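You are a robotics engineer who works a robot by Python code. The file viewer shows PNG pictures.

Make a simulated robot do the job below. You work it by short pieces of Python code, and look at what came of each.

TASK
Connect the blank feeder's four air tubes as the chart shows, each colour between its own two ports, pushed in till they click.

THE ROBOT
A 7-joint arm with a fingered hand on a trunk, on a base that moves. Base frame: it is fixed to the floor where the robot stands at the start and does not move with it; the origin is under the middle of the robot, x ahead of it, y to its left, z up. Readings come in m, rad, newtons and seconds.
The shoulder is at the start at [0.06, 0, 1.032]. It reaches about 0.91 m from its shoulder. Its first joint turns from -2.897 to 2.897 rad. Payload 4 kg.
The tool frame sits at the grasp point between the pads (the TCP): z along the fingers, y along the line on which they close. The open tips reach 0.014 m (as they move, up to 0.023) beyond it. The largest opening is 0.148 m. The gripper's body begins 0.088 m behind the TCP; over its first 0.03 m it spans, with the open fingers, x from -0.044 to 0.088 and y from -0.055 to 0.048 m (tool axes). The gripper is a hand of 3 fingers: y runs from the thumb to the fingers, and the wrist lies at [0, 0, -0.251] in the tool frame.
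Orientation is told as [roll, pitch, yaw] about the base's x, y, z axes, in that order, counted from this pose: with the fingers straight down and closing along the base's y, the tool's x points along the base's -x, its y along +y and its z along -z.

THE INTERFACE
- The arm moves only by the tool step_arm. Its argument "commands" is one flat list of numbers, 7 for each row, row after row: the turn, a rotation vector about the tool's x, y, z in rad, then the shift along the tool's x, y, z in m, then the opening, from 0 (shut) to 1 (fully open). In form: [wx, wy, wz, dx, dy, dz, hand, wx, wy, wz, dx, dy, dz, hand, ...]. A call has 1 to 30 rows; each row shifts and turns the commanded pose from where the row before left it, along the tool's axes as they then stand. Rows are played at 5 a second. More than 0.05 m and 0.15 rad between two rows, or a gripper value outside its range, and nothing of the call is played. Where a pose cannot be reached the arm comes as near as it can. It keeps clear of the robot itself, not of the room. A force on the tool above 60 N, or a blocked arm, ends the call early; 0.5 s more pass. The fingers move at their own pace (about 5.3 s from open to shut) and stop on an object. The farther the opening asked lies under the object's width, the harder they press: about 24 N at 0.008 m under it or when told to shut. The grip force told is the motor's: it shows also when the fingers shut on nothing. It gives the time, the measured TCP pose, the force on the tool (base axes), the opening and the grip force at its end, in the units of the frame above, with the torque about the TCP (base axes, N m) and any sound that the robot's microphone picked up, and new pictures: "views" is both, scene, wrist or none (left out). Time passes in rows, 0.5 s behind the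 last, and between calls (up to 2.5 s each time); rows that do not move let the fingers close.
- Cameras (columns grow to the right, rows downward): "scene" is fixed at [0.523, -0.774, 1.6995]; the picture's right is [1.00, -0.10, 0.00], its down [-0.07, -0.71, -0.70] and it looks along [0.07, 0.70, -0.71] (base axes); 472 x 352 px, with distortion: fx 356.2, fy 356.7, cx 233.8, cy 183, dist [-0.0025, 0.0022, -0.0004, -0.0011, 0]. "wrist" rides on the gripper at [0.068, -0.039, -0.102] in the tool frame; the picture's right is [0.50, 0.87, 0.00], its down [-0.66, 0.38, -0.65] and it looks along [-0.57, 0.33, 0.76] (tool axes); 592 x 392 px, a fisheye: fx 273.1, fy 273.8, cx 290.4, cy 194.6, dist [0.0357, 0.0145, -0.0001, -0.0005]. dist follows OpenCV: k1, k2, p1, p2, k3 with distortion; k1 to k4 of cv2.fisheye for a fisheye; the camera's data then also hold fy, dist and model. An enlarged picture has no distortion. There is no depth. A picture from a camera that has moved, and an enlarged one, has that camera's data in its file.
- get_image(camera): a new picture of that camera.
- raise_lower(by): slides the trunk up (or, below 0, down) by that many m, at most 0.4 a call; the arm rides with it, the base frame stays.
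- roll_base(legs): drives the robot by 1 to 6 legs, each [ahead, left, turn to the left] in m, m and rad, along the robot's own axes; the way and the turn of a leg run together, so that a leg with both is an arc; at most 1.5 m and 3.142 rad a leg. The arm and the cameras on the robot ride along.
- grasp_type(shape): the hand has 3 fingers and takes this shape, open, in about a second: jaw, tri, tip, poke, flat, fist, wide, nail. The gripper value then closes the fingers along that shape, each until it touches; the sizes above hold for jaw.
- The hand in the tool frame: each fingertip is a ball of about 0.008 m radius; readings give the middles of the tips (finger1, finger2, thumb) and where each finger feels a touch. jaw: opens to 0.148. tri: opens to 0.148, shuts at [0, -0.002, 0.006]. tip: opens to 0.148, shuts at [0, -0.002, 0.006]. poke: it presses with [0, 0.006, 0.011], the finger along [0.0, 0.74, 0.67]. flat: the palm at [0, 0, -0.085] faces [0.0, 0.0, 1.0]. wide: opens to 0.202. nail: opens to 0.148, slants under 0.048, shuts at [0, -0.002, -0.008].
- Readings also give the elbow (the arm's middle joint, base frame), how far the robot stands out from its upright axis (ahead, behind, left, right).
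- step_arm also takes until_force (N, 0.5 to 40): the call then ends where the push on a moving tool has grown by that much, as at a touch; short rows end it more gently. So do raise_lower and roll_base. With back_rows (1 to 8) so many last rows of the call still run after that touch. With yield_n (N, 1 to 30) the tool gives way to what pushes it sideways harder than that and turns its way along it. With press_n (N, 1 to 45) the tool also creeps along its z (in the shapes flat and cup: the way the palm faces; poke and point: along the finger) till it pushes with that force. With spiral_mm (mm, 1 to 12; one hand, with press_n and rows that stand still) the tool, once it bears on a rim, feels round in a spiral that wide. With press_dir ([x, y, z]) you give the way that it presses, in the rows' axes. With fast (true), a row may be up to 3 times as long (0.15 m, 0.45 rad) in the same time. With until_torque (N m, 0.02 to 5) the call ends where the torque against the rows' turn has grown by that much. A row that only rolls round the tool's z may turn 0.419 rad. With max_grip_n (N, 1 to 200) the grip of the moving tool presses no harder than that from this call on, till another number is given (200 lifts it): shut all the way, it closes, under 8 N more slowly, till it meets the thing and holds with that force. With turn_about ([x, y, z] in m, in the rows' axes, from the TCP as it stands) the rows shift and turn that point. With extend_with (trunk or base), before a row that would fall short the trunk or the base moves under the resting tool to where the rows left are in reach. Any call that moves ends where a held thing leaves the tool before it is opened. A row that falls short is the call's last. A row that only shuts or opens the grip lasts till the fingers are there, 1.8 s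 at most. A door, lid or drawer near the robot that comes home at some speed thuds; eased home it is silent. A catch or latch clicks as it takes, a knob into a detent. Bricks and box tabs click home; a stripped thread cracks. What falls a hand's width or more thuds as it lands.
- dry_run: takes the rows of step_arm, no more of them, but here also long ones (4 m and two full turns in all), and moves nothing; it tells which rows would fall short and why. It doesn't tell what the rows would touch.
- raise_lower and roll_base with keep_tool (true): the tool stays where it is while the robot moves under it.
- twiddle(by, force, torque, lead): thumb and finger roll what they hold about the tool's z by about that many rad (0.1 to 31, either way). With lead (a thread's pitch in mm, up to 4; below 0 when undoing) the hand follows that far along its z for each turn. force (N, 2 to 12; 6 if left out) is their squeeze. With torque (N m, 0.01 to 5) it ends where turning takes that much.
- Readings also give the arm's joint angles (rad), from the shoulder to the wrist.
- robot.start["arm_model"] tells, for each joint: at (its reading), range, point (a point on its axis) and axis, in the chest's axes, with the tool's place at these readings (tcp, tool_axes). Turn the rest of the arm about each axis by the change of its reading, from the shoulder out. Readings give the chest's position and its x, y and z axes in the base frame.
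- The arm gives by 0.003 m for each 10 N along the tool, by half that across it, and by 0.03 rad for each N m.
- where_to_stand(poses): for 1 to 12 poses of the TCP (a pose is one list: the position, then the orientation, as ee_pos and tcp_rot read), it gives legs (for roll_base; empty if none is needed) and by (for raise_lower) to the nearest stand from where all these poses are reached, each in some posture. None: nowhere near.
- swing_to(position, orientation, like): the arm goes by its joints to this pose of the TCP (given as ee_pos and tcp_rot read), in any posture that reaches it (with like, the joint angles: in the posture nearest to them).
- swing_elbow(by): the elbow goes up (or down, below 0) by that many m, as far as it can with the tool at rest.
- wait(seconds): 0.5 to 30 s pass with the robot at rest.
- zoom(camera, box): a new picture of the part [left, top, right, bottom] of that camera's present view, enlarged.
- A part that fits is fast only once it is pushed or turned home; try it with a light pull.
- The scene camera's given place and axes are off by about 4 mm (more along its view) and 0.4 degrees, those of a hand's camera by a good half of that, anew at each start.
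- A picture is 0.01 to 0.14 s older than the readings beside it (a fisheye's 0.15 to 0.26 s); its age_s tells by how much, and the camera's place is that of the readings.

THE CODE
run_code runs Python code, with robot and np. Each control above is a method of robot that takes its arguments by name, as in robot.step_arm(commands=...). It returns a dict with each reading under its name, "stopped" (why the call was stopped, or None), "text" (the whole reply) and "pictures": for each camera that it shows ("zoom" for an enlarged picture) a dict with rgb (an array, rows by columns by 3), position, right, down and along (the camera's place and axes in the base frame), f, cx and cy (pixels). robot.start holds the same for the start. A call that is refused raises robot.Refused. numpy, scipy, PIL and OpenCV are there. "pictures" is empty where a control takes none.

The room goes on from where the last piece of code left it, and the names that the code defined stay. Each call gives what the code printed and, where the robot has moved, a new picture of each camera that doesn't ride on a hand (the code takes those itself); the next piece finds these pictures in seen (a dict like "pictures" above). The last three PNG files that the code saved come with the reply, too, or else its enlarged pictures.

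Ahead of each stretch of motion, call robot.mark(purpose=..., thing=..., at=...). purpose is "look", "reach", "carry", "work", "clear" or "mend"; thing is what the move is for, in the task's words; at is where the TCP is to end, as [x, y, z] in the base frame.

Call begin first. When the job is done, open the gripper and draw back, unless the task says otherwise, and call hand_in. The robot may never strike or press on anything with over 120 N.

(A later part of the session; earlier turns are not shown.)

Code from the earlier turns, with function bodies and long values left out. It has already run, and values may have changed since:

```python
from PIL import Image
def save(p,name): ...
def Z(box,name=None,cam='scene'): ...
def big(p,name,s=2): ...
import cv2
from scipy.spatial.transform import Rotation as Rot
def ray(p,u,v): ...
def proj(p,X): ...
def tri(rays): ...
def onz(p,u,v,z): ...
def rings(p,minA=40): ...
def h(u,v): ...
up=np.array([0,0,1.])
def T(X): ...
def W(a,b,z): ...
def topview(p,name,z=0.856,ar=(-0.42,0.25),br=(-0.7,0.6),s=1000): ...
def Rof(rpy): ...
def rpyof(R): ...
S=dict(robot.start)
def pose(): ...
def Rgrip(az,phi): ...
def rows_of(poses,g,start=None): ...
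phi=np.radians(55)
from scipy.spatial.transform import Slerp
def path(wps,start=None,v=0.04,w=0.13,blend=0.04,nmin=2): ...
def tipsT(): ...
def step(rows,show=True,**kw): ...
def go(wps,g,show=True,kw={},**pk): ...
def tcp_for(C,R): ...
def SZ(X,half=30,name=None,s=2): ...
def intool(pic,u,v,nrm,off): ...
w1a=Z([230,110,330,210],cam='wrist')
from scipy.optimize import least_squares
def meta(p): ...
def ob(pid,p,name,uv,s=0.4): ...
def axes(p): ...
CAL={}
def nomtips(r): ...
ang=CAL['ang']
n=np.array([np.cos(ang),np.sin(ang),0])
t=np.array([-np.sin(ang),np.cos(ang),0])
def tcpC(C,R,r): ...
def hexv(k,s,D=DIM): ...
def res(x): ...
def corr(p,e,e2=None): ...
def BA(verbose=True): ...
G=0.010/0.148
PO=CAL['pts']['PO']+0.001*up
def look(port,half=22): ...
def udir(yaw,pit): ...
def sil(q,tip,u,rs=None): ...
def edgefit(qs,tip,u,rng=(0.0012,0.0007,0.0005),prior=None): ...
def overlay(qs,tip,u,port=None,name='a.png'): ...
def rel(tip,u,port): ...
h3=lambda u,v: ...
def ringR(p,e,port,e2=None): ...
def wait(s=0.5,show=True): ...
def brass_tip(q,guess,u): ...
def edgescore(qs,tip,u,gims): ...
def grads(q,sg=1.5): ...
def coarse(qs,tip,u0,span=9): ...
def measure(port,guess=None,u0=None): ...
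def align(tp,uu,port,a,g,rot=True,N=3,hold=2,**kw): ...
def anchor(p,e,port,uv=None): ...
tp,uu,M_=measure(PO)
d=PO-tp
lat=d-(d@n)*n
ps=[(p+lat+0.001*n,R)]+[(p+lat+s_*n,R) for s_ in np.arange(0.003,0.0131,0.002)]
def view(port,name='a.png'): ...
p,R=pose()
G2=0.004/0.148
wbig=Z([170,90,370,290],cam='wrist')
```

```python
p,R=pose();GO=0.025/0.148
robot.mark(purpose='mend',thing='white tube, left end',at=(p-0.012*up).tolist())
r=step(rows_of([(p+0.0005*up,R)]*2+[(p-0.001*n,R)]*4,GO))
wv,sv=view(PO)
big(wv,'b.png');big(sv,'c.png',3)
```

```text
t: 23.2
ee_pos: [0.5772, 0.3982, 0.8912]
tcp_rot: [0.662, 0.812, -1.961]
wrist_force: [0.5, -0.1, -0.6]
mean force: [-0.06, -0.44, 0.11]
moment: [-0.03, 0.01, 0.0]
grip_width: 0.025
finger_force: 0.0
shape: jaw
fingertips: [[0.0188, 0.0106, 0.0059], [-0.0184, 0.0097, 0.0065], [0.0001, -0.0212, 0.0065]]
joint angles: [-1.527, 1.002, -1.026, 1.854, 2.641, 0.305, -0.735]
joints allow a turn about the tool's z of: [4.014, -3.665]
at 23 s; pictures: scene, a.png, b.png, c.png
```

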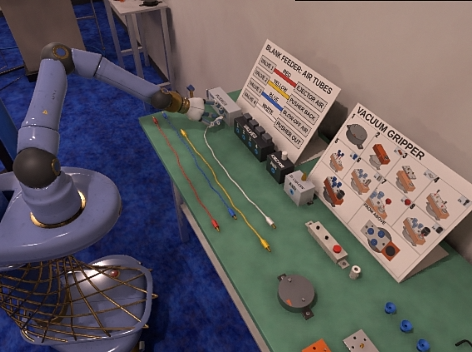

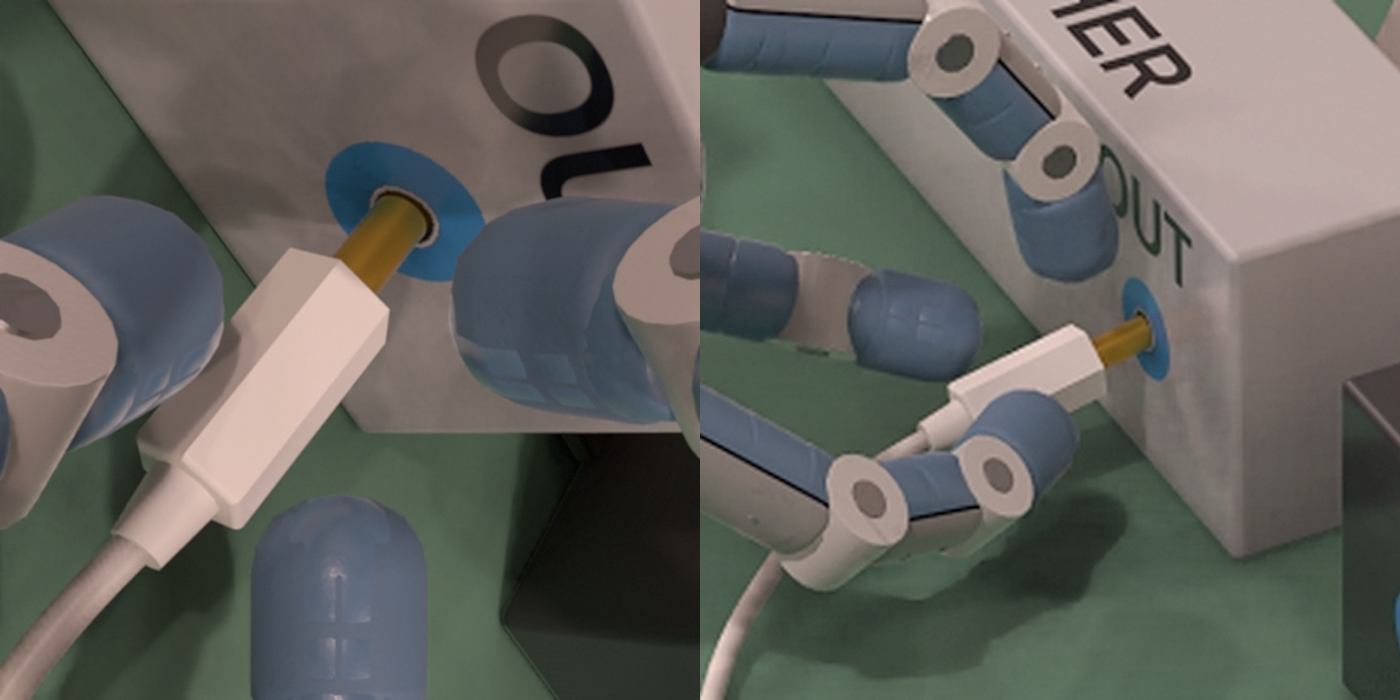

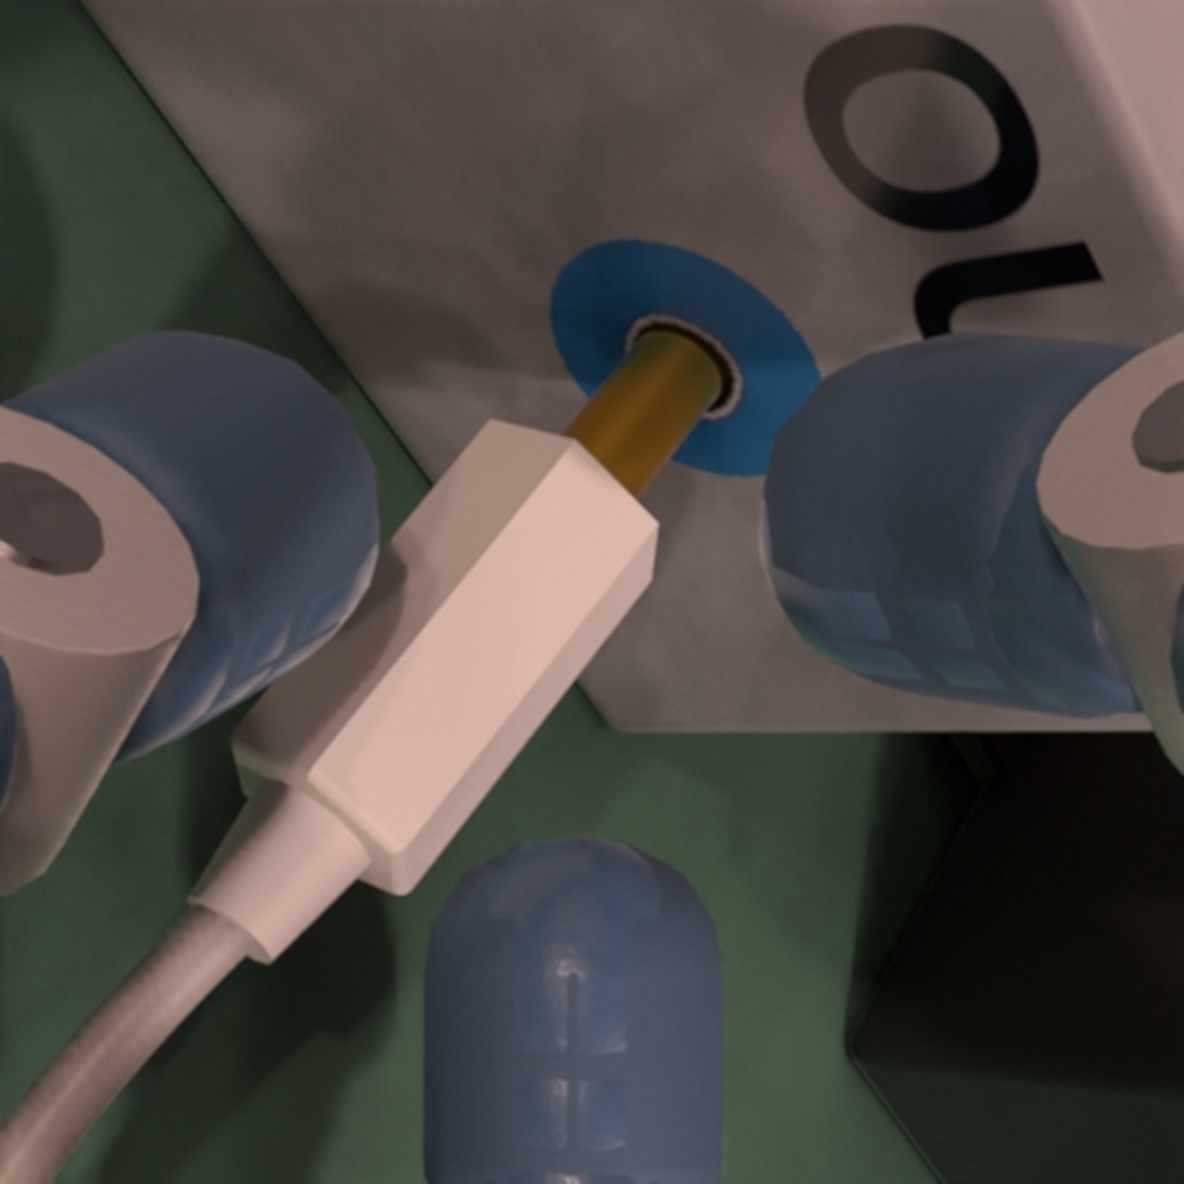

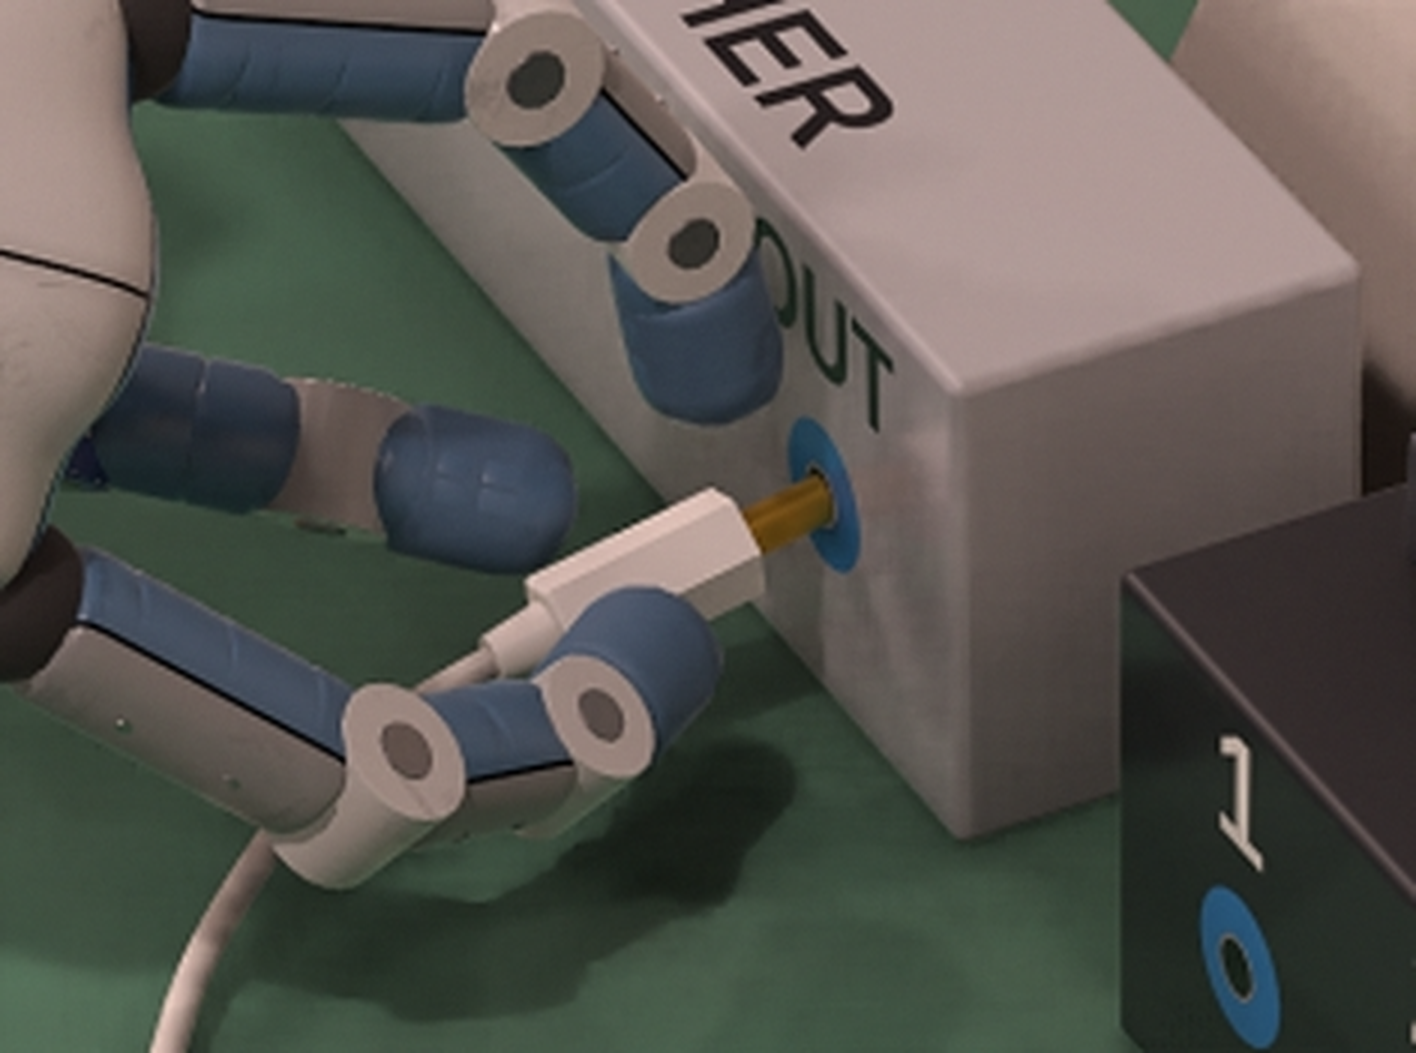

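```python
qw,_=anchor(wv,CAL['ew'],PO);qs_,_=anchor(sv,CAL['es'],PO);print(qw['ringr'],qs_['ringr'])
sh=qw['position']-corr(wv,CAL['ew'])['position'];p,R=pose()
cw=[((0,0),(492,419)),((1,0),(572,440)),((2,0),(658,523)),((3,0),(652,581)),((0,1),(233,740)),((1,1),(307,775)),((2,1),(398,852)),((3,1),(405,893))]
cs=[((1,0),(712,489)),((2,0),(745,516)),((3,0),(763,560)),((4,0),(762,598)),((1,1),(527,580))]
def res(x):
    D=dict(R=x[6],L=x[7]);Rp=Rot.from_euler('xyz',x[3:6]).as_matrix();r=[]
    for q_,cl,hh,wt in ((qw,cw,h,1),(qs_,cs,h3,2)):
        for (k,e),uv in cl: r.append(wt*(proj(q_,x[:3]+Rp@hexv(k,-e*D['L'],D))-hh(*uv)))
    r.append(proj(qw,x[:3]-Rp[:,0]*x[8])-h(226,928));r.append(2*(proj(qs_,x[:3]-Rp[:,0]*x[8])-h3(489,655)))
    return np.concatenate(r)
s=least_squares(res,np.r_[PO-0.012*n,0,-0.2,ang,0.007,0.026,0.034],x_scale=0.001);print((T(s.x[:3])-T(PO))*1000,np.degrees(s.x[3:6]-[0,0,ang]),s.x[6:],np.round(s.fun,1))
Rp=Rot.from_euler('xyz',s.x[3:6]).as_matrix();Fp=s.x[:3]
print([Rp.T@(p+sh+R@x-Fp)*1000 for x in nomtips(0.021)],sh)
```

```text
0.009325271038474046 0.00953984438919091
[-11.2862  -0.6481  -3.0224] [12.4331 -8.4258  0.3653] [0.0068 0.0255 0.0338] [-0.9  1.5  1.9  0.9 -1.5  0.7 -3.7 -0.1 -2.6 -0.2  1.9 -2.3  0.7  0.5
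 -2.6  2.6  4.   2.6 -3.6 -6.1  0.8 -1.2  3.3 -2.   2.2 -2.5 -0.1  2.1
  3.1 -0.1]
[array([ 0.0552,  8.331 , 29.2762]), array([-21.262 , -14.0701,  10.1251]), array([-20.1928,  21.3722,   2.0192])] [ 0.0004  0.0028 -0.0003]
at 23 s; pictures: none, as the robot has not moved
```

```python
p,R=pose();up_=Rp[:,0];lp=np.cross(up,up_);lp/=np.linalg.norm(lp);wp=np.cross(up_,lp)
Rn_=Rgrip(ang,np.radians(63));Cn=Fp-0.021*up_-0.0012*wp-sh
tg=tcpC(Cn,Rn_,0.014);print((T(tg)-T(p))*1000)
robot.mark(purpose='mend',thing='white tube, left end',at=tg.tolist())
ps=path([(tg,Rn_)],v=0.006)
r=step(rows_of(ps+[ps[-1]]*4,[GO]*(len(ps)+1)+[G]*3))
wv,sv=view(PO)
```

```text
[ -1.9232  -2.2782 -10.9847]
t: 26.0
ee_pos: [0.5766, 0.3944, 0.8818]
tcp_rot: [0.785, 0.886, -1.845]
wrist_force: [-0.2, 1.2, 3.4]
mean force: [0.21, 0.22, 1.1]
moment: [0.05, -0.09, 0.02]
grip_width: 0.0145
finger_force: 13.3
shape: jaw
fingertips: [[0.0114, 0.005, 0.0049], [-0.0106, 0.0063, 0.0049], [-0.0002, -0.013, 0.0046]]
touch: [[0.0087, 0.0035, 0.011], [-0.0085, 0.0036, 0.0041], [-0.001, -0.0087, 0.005]]
joint angles: [-1.644, 1.258, -1.211, 1.916, 2.761, 0.504, -0.585]
joints allow a turn about the tool's z of: [3.665, -3.491]
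at 26 s; pictures: scene, a.png
```

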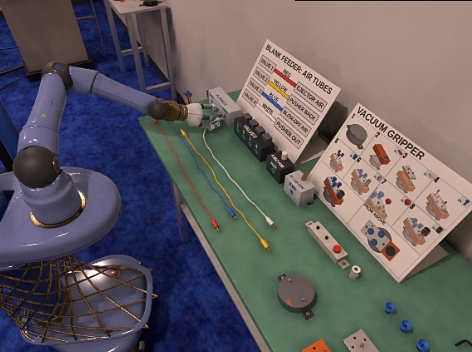

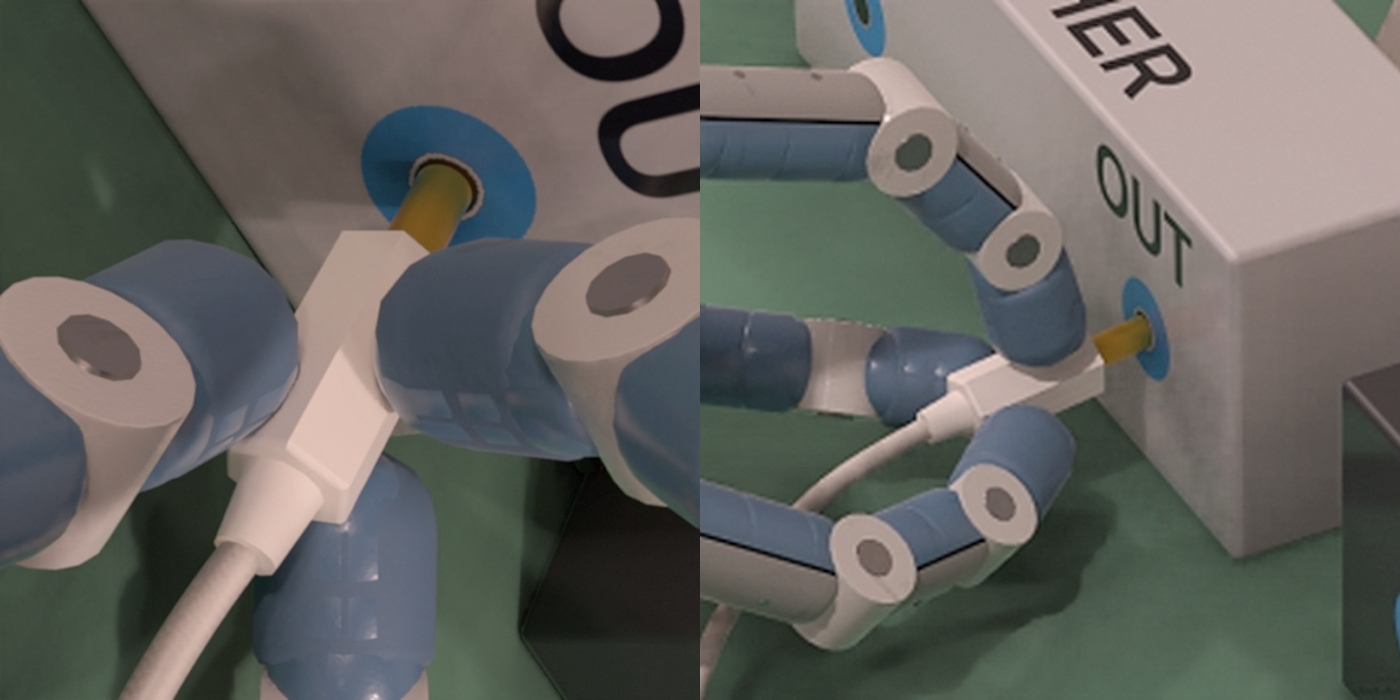

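```python
def vw(u,v): return ((u+.5)*592/700-.5,(v+.5)*592/700-.5)
def vs(u,v): return ((u-600+.5)*472/938-.5,(v+.5)*sv['rgb'].shape[0]/700-.5)
def bootpos(port,a,b):
    qw,_=anchor(wv,CAL['ew'],port);qs_,_=anchor(sv,CAL['es'],port)
    X,e=tri([ray(qw,*vw(*a)),ray(qs_,*vs(*b))]);print('boot-port',(T(X)-T(port))*1000,'gap',e[0]*2000);return X
print(sv['rgb'].shape)
Xb=bootpos(PO,(245,556),(922,428))
```

```text
(351, 472, 3)
boot-port [-46.0467  -3.2711  -3.7757] gap 1.5440189767912826
at 26 s; pictures: none, as the robot has not moved
```

```python
uu=PO-(Xb+0.001*t);uu/=np.linalg.norm(uu)
robot.mark(purpose='work',thing='white tube into PUSHER OUT',at=(pose()[0]+0.012*n+0.003*up).tolist())
align(PO,uu,PO,0.002,G)
wv,sv=view(PO)
```

```text
t: 27.3
ee_pos: [0.5781, 0.3968, 0.8855]
tcp_rot: [0.691, 0.836, -1.961]
wrist_force: [-2.0, 0.1, 3.4]
mean force: [-2.27, -0.5, 4.25]
moment: [0.02, -0.11, 0.01]
grip_width: 0.0144
finger_force: 12.3
shape: jaw
fingertips: [[0.0114, 0.005, 0.0049], [-0.012, 0.0063, 0.0052], [-0.0002, -0.013, 0.0046]]
touch: [[0.0086, 0.004, 0.0112], [-0.0084, 0.0022, 0.0039], [-0.0004, -0.0082, 0.0044]]
joint angles: [-1.607, 1.154, -1.159, 1.861, 2.555, 0.374, -0.475]
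joints allow a turn about the tool's z of: [3.84, -3.665]
at 27 s; pictures: scene, a.png
```

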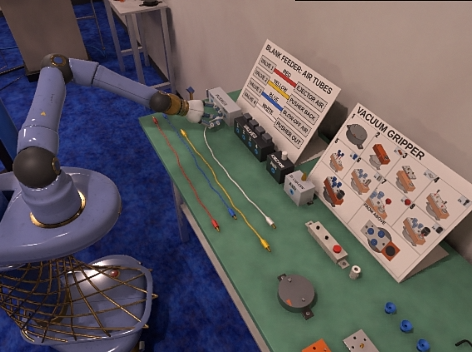

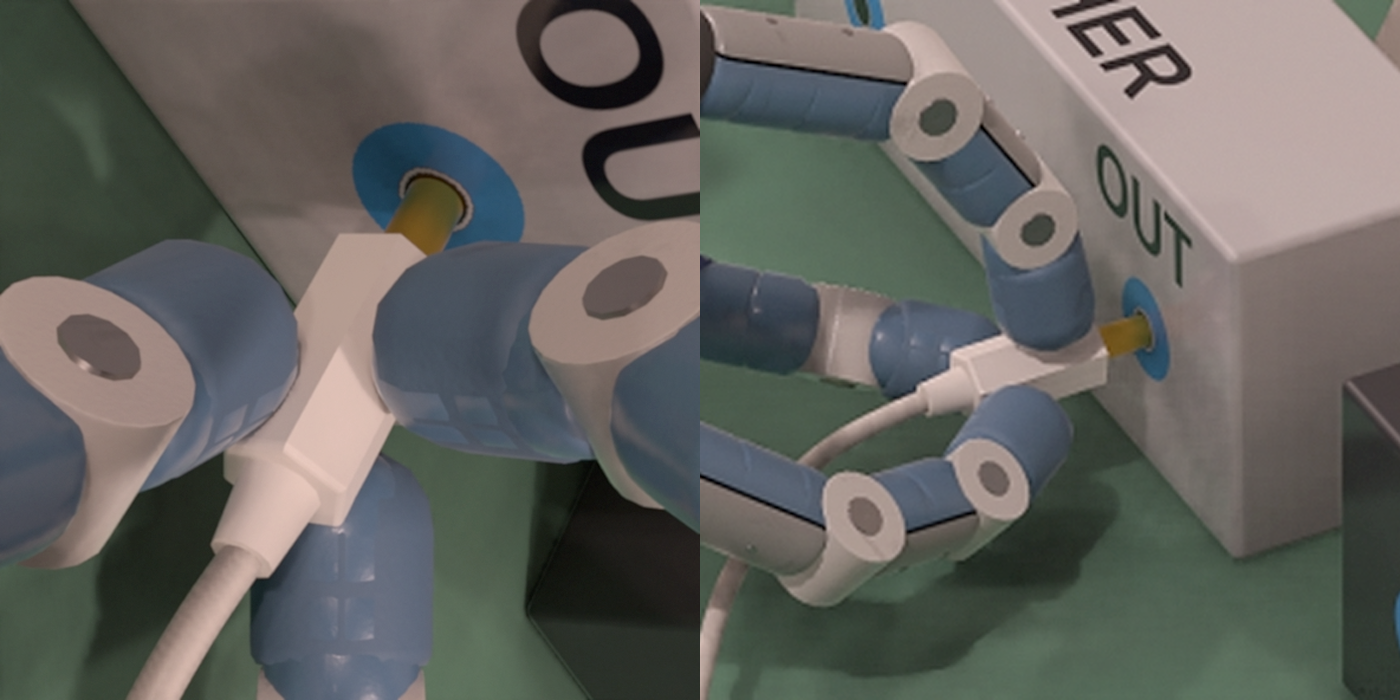

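```python
Xb=bootpos(PO,(241,559),(923,401))
def F(): 
    f=np.array(S.get('mean force',S['wrist_force']));return np.round([f@n,f@t,f[2]],1)
def nudge(da,db=0,dz=0,g=None,N=2,hold=2,show=False,**kw):
    p,R=pose();d=(da*n+db*t+dz*up)/1000
    r=step(rows_of([(p+d*min(1,(i+1)/N),R) for i in range(N+hold)],G if g is None else g),show=show,**kw)
    extra=[l for l in r['text'].split('\n') if not l.startswith(('t:','ee_pos','tcp_rot','wrist_f','mean f','moment','grip_w','finger','shape','touch','joint','chest','stands','robot x','trunk','elbow'))]
    print('T',np.round(T(pose()[0])*1000,1),'F',F(),'grip',S['grip_width'],S['finger_force'],extra);return r
nudge(4,0,1.0)
wv,sv=view(PO)
```

```text
boot-port [-44.9229  -1.2165   0.0229] gap 0.8963963701604554
T [-31.1 241.5 885.5] F [-3.8  1.2  2.5] grip 0.0144 12.6 []
at 28 s; pictures: scene, a.png
```

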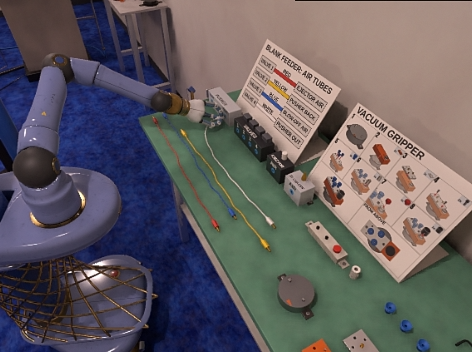

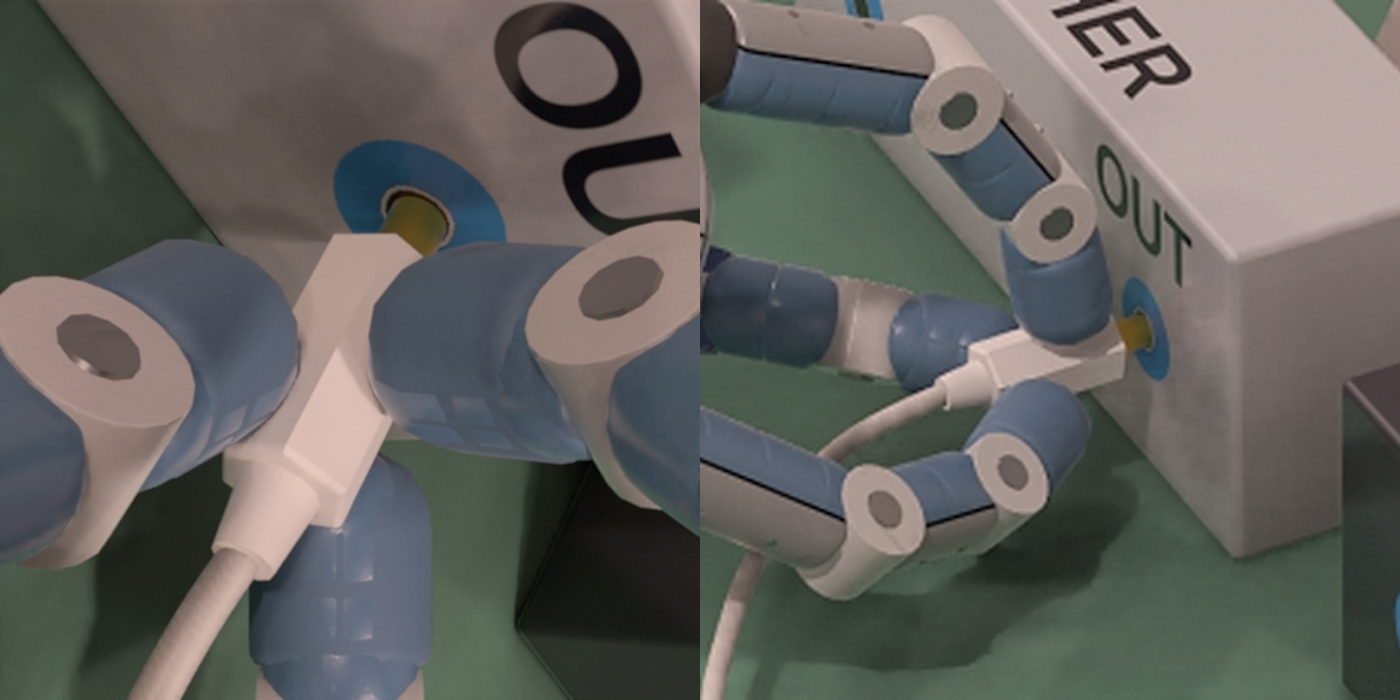

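```python
nudge(4,0.4,0.8)
nudge(3,0,0)
wv,sv=view(PO)
```

```text
T [-28.2 243.7 886.4] F [-6.1  0.1  2.8] grip 0.0144 12.5 []
T [-27.  244.2 887.6] F [-9.8  0.5  2.9] grip 0.0145 13.8 []
at 30 s; pictures: scene, a.png
```

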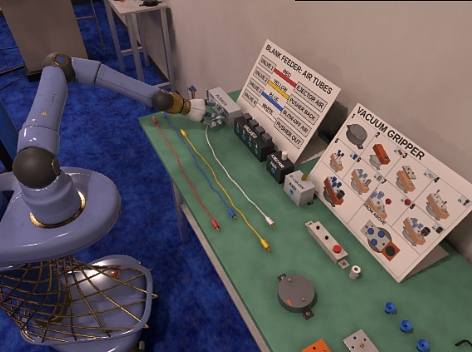

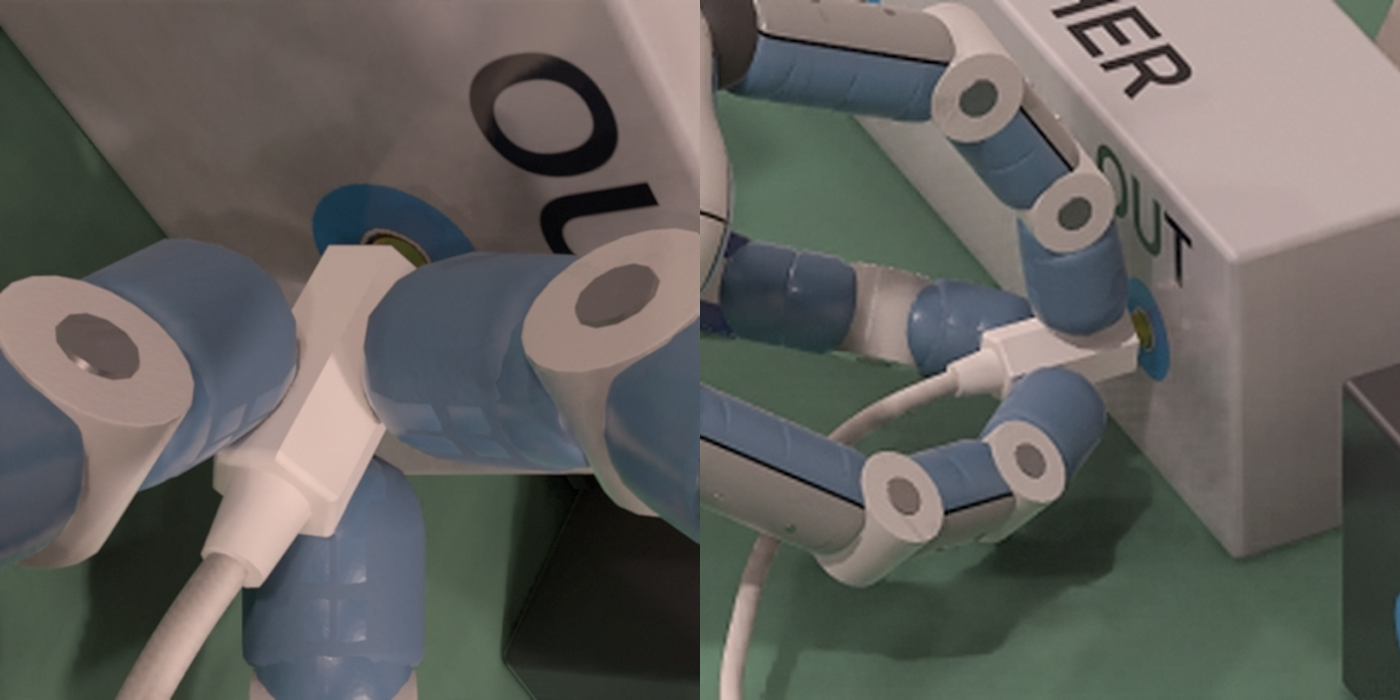

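```python
Xb=bootpos(PO,(231,566),(951,381))
nudge(3,-0.3,-1.5)
wv,sv=view(PO)
```

```text
boot-port [-38.8395  -0.0832   1.6725] gap 0.7687564595085931
T [-25.5 242.4 887.7] F [-13.3  -0.7   5.1] grip 0.0155 16.2 []
at 31 s; pictures: scene, a.png
```

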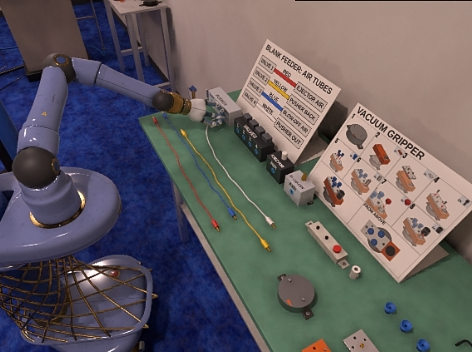

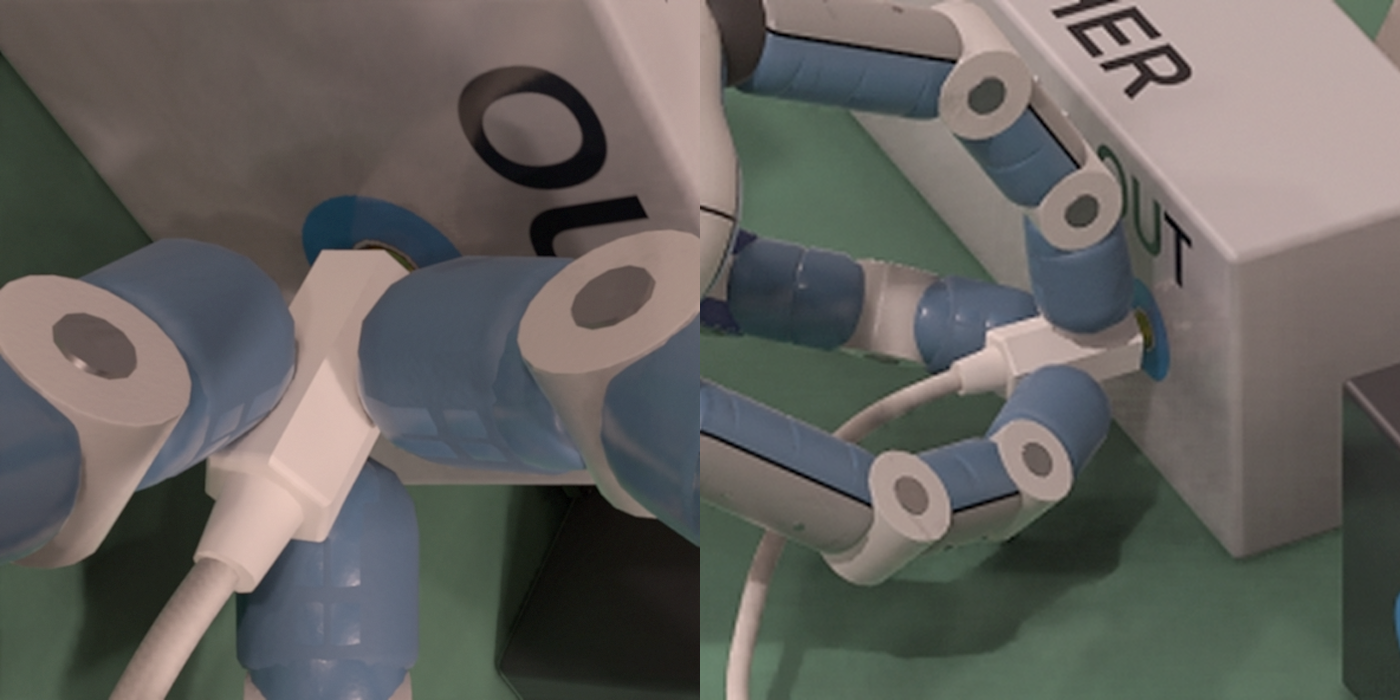

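```python
Xb=bootpos(PO,(223,571),(956,379))
nudge(3,0,0,show=True)
wv,sv=view(PO)
```

```text
boot-port [-37.4643   1.3543   0.5405] gap 0.10662067534823284
t: 31.8
ee_pos: [0.5892, 0.402, 0.8859]
tcp_rot: [0.689, 0.838, -1.962]
wrist_force: [-12.6, -3.9, 6.8]
mean force: [-12.19, -4.96, 6.23]
moment: [0.07, -0.13, 0.01]
grip_width: 0.0154
finger_force: 15.7
shape: jaw
fingertips: [[0.0092, 0.0062, 0.0039], [-0.0123, 0.0064, 0.0044], [-0.0001, -0.0139, 0.0058]]
touch: [[0.0076, 0.0036, 0.0117], [-0.0089, 0.003, 0.0033], [-0.0008, -0.0093, 0.0045]]
joint angles: [-1.564, 1.148, -1.136, 1.805, 2.525, 0.349, -0.461]
joints allow a turn about the tool's z of: [3.84, -3.665]
heard: snap
T [-21.5 243.4 885.9] F [-13.2  -0.    6.2] grip 0.0154 15.7 ['heard: snap']
at 32 s; pictures: scene, a.png
```

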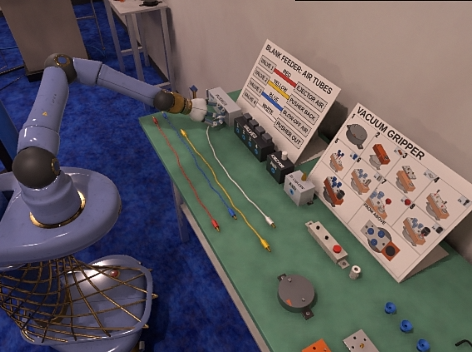

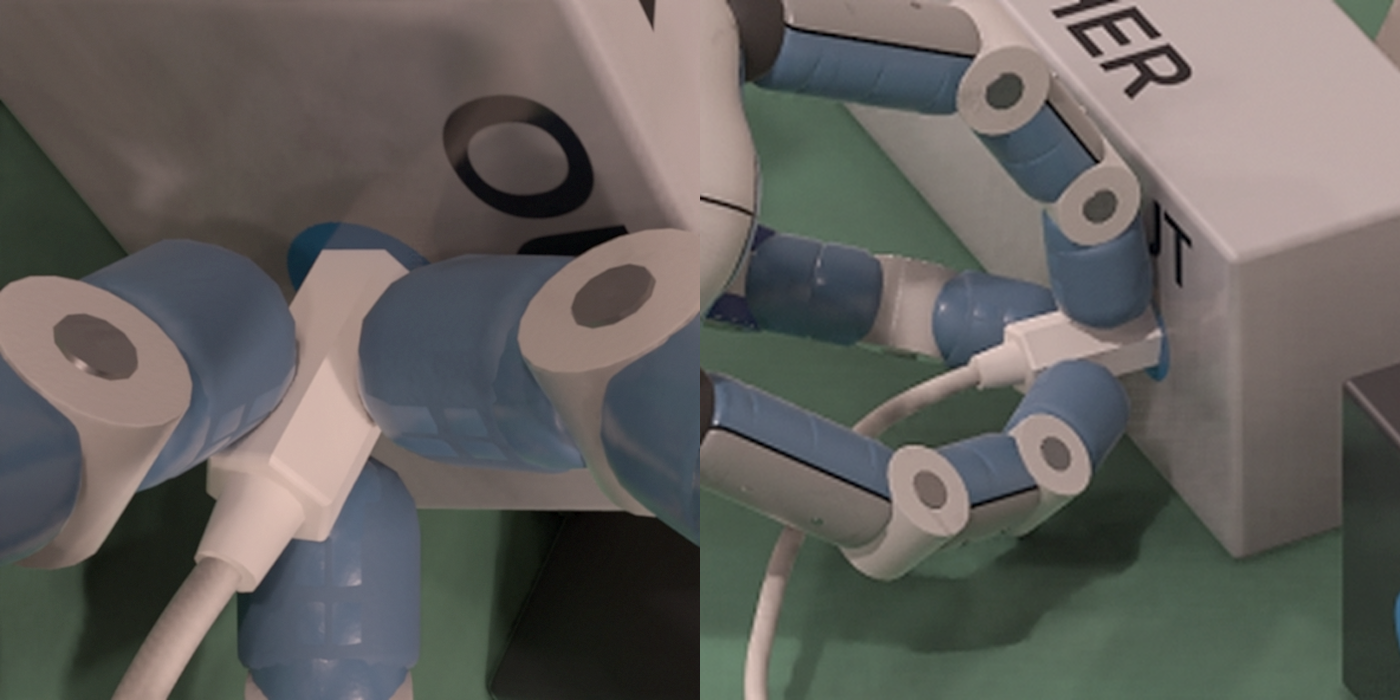

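```python
robot.mark(purpose='work',thing='white tube in PUSHER OUT: light pull',at=pose()[0].tolist())
nudge(-5,0,1.0)
wv,sv=view(PO)
def top(name='b.png'):
    p=Z([125,75,365,290]);topview(corr(p,CAL['es']),name,z=0.853,ar=(-0.34,0.06),br=(-0.48,0.47),s=1450)
top()
```

```text
T [-22.1 243.3 886.4] F [-2.5  0.8  3.8] grip 0.0155 16.6 []
at 33 s; pictures: scene, a.png, b.png
```

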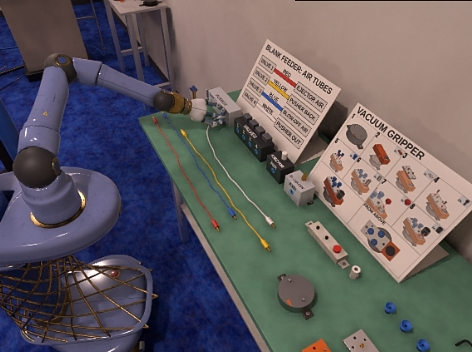

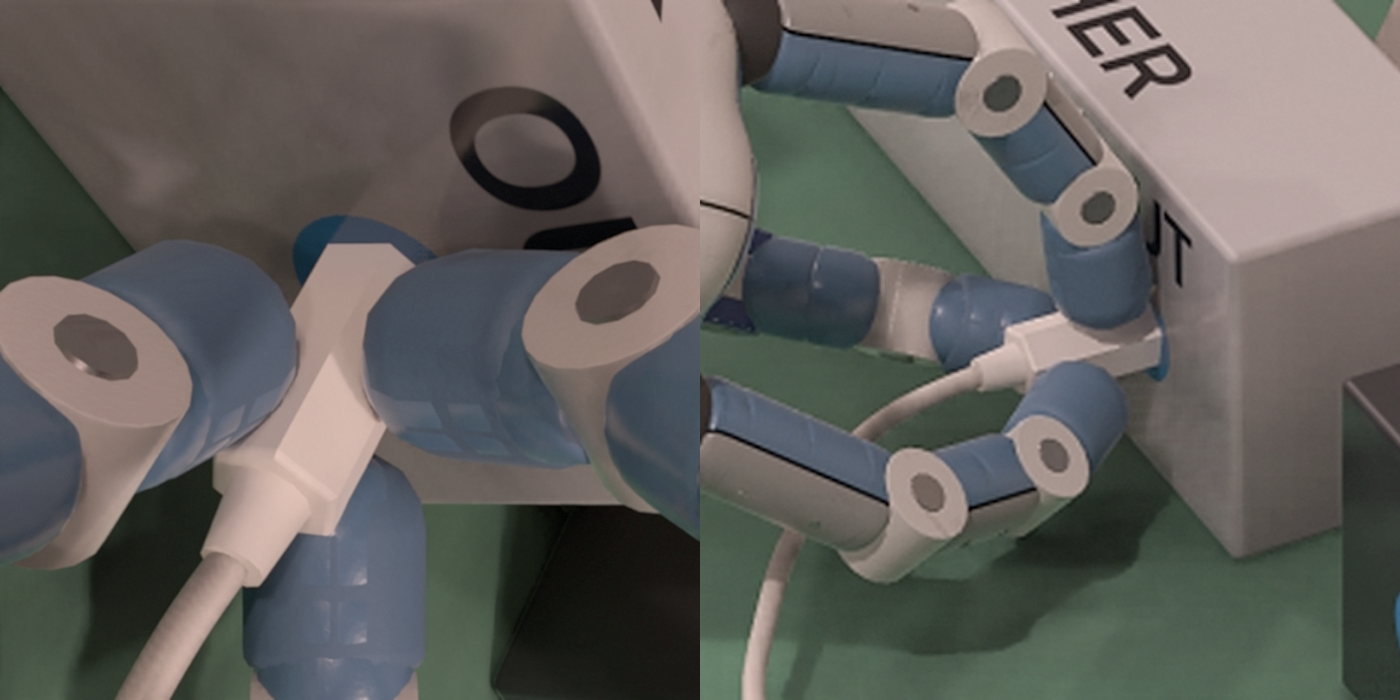

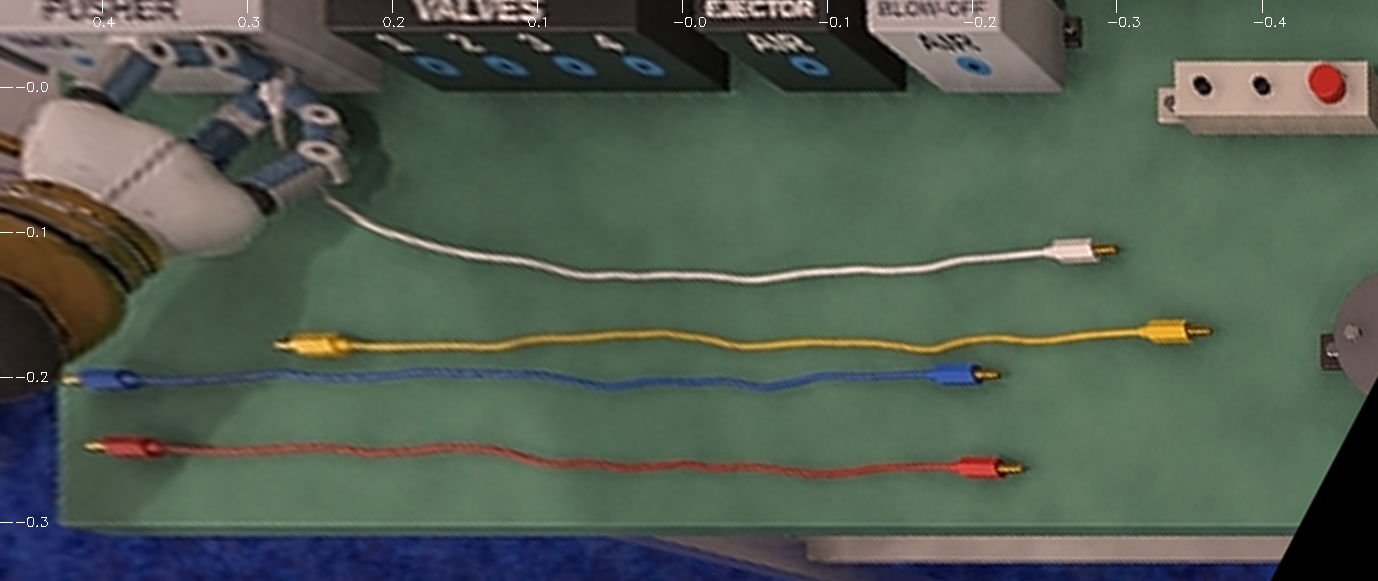

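```python
nudge(-3.2,0,0.5)
wv,sv=view(PO,'b.png')
p1=np.array([0.6288,0.1107,0.9057]);R1=Rof([0.622,0.785,-0.417]);qm=corr(w1a,CAL['ew'])
MP=R1.T@(qm['position']-p1);MA=R1.T@axes(qm)
def wcam(pic):
    p,R=pose();q=dict(pic);A=R@MA;q.update(position=p+R@MP,right=A[:,0],down=A[:,1],along=A[:,2]);return q
ZP=0.8555
def flatfit(q,tip,u0,z,span=12):
    uv=brass_tip(q,tip,u0);tp=onz(q,*uv,z);gs=[grads(q)];y0=np.arctan2(u0[1],u0[0])
    yy=max(np.radians(np.arange(-span,span+.1,0.5)),key=lambda a:edgescore([q],tp,udir(y0+a,0),gs))
    tp,uu,f=edgefit([q],tp,udir(y0+yy,0),rng=(0.0007,0.0005),prior=lambda x:[(x[2]-z)/1e-5,x[4]/1e-4])
    print('plug tip',np.round(T(tp)*1000,1),'dir',round(np.degrees(np.arctan2(uu@t,uu@n)),1),'rms',round(np.sqrt(np.mean(f**2)),2));return tp,uu
def sceneplug(a,b,deg,name='a.png'):
    tip=W(a,b,ZP);u0=udir(ang+np.radians(deg),0);q=corr(SZ(tip-0.024*u0,20),CAL['es'])
    tp,uu=flatfit(q,tip,u0,0.8551);overlay([q],tp,uu,name=name);return tp,uu
tp,uu=sceneplug(-0.112,-0.3,-88)
```

```text
T [-23.9 243.7 884.9] F [4.7 0.5 2.7] grip 0.0154 15.1 []
plug tip [-112.1 -300.3  855.1] dir -87.1 rms 1.21
at 34 s; pictures: scene, b.png, a.png
```

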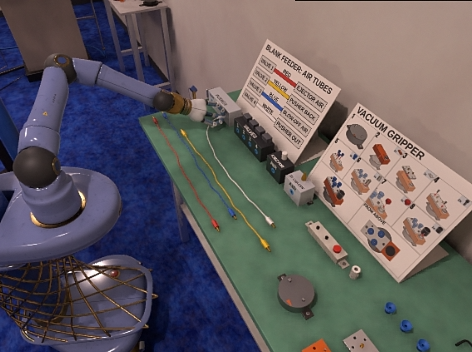

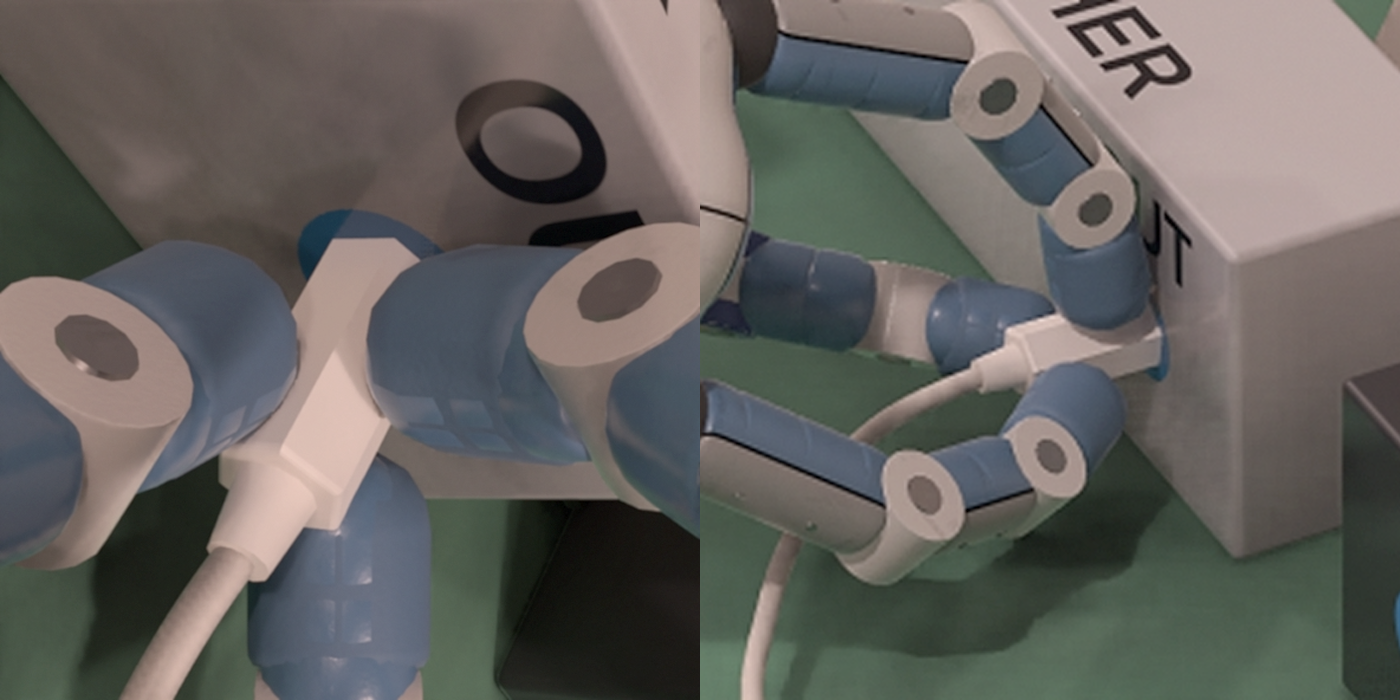

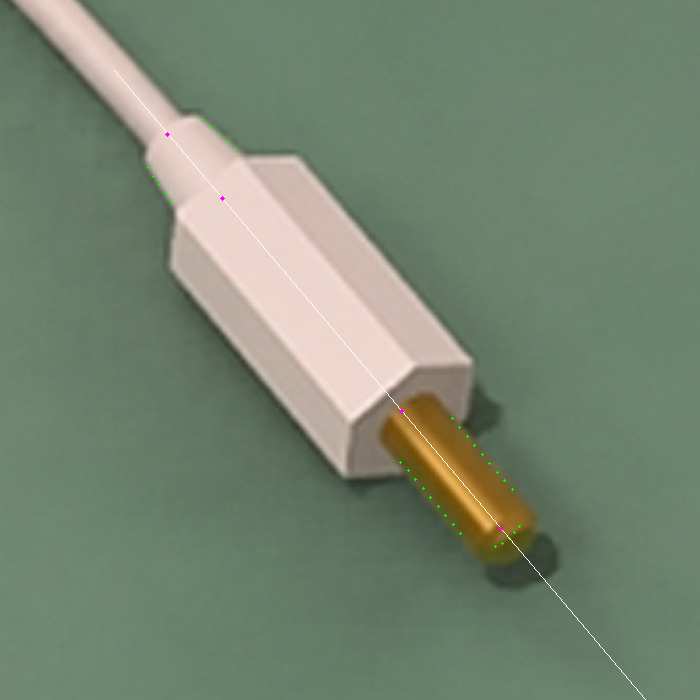

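```python
DP=0.0375   # pinch distance behind the stem's tip, fingers open
def grasp_pose(tp,uu):
    az=np.arctan2(uu[1],uu[0]);Rg=Rgrip(az,phi);u=udir(az,0);C=tp-DP*u;C[2]=0.8598
    return tcpC(C,Rg,0.0205),Rg,u,np.cross(up,u)
def release(name):
    p,R=pose();robot.mark(purpose='clear',thing=name,at=(p-0.02*n+0.02*up).tolist())
    ps=[(p,R),(p-0.002*n,R),(p-0.006*n+0.002*up,R),(p-0.012*n+0.008*up,R),(p-0.02*n+0.02*up,R)]
    r=step(rows_of(ps,[0.020/0.148,GO,GO,GO,GO]),show=False);print('released',F(),S['grip_width'],r['stopped'],S.get('heard'))
def reach(tp,uu,name,via=None,dry=False):
    tg,Rg,u,l=grasp_pose(tp,uu);pre=tg+0.028*up+0.012*l-0.012*u;p,R=pose()
    def mixR(f): return Slerp([0,1],Rot.from_matrix([R,Rg]))([f]).as_matrix()[0]
    a=p+0.15*(pre-p)-0.025*n;a[2]=0.945;b=p+0.85*(pre-p)-0.01*n;b[2]=0.94
    wps=[(a,mixR(0.12)),(b,mixR(0.9)),(pre,Rg)]
    ps=path(wps,v=0.042,w=0.13);ps=ps+[ps[-1]]
    d=robot.dry_run(commands=rows_of(ps+[(tg,Rg)],GO))['text'];print(len(ps),d.split('\n')[0])
    if dry or not d.startswith('every row'): print(d);return
    robot.mark(purpose='reach',thing=name,at=tg.tolist())
    r=step(rows_of(ps,GO),show=False);print('err',np.round((T(pose()[0])-T(pre))*1000,1),S['joint angles'],'elbow',S['elbow'],r['stopped'],S.get('heard'))
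def wristplug(tp,uu):
    w=Z([210,90,350,230],cam='wrist');q=wcam(w);tp,uu=flatfit(q,tp,uu,ZP,span=6);overlay([q],tp,uu)
    big(robot.get_image(camera='wrist')['pictures']['wrist'],'b.png');return tp,uu
ZP=0.8563
release('white tube, left end')
reach(tp,uu,'white tube, right end')
tp2,uu2=wristplug(tp,uu)
```

```text
released [ 1.7 -0.5 -0.2] 0.0256 None None
17 every row is in reach
err [-3.4 -1.6  0.8] [-0.524, 0.969, -0.59, 1.354, 2.471, -0.78, -0.276] elbow [0.3248, 0.1313, 1.1965] None None
plug tip [-116.2 -303.6  856.3] dir -87.3 rms 2.39
at 40 s; pictures: scene, a.png, b.png
```

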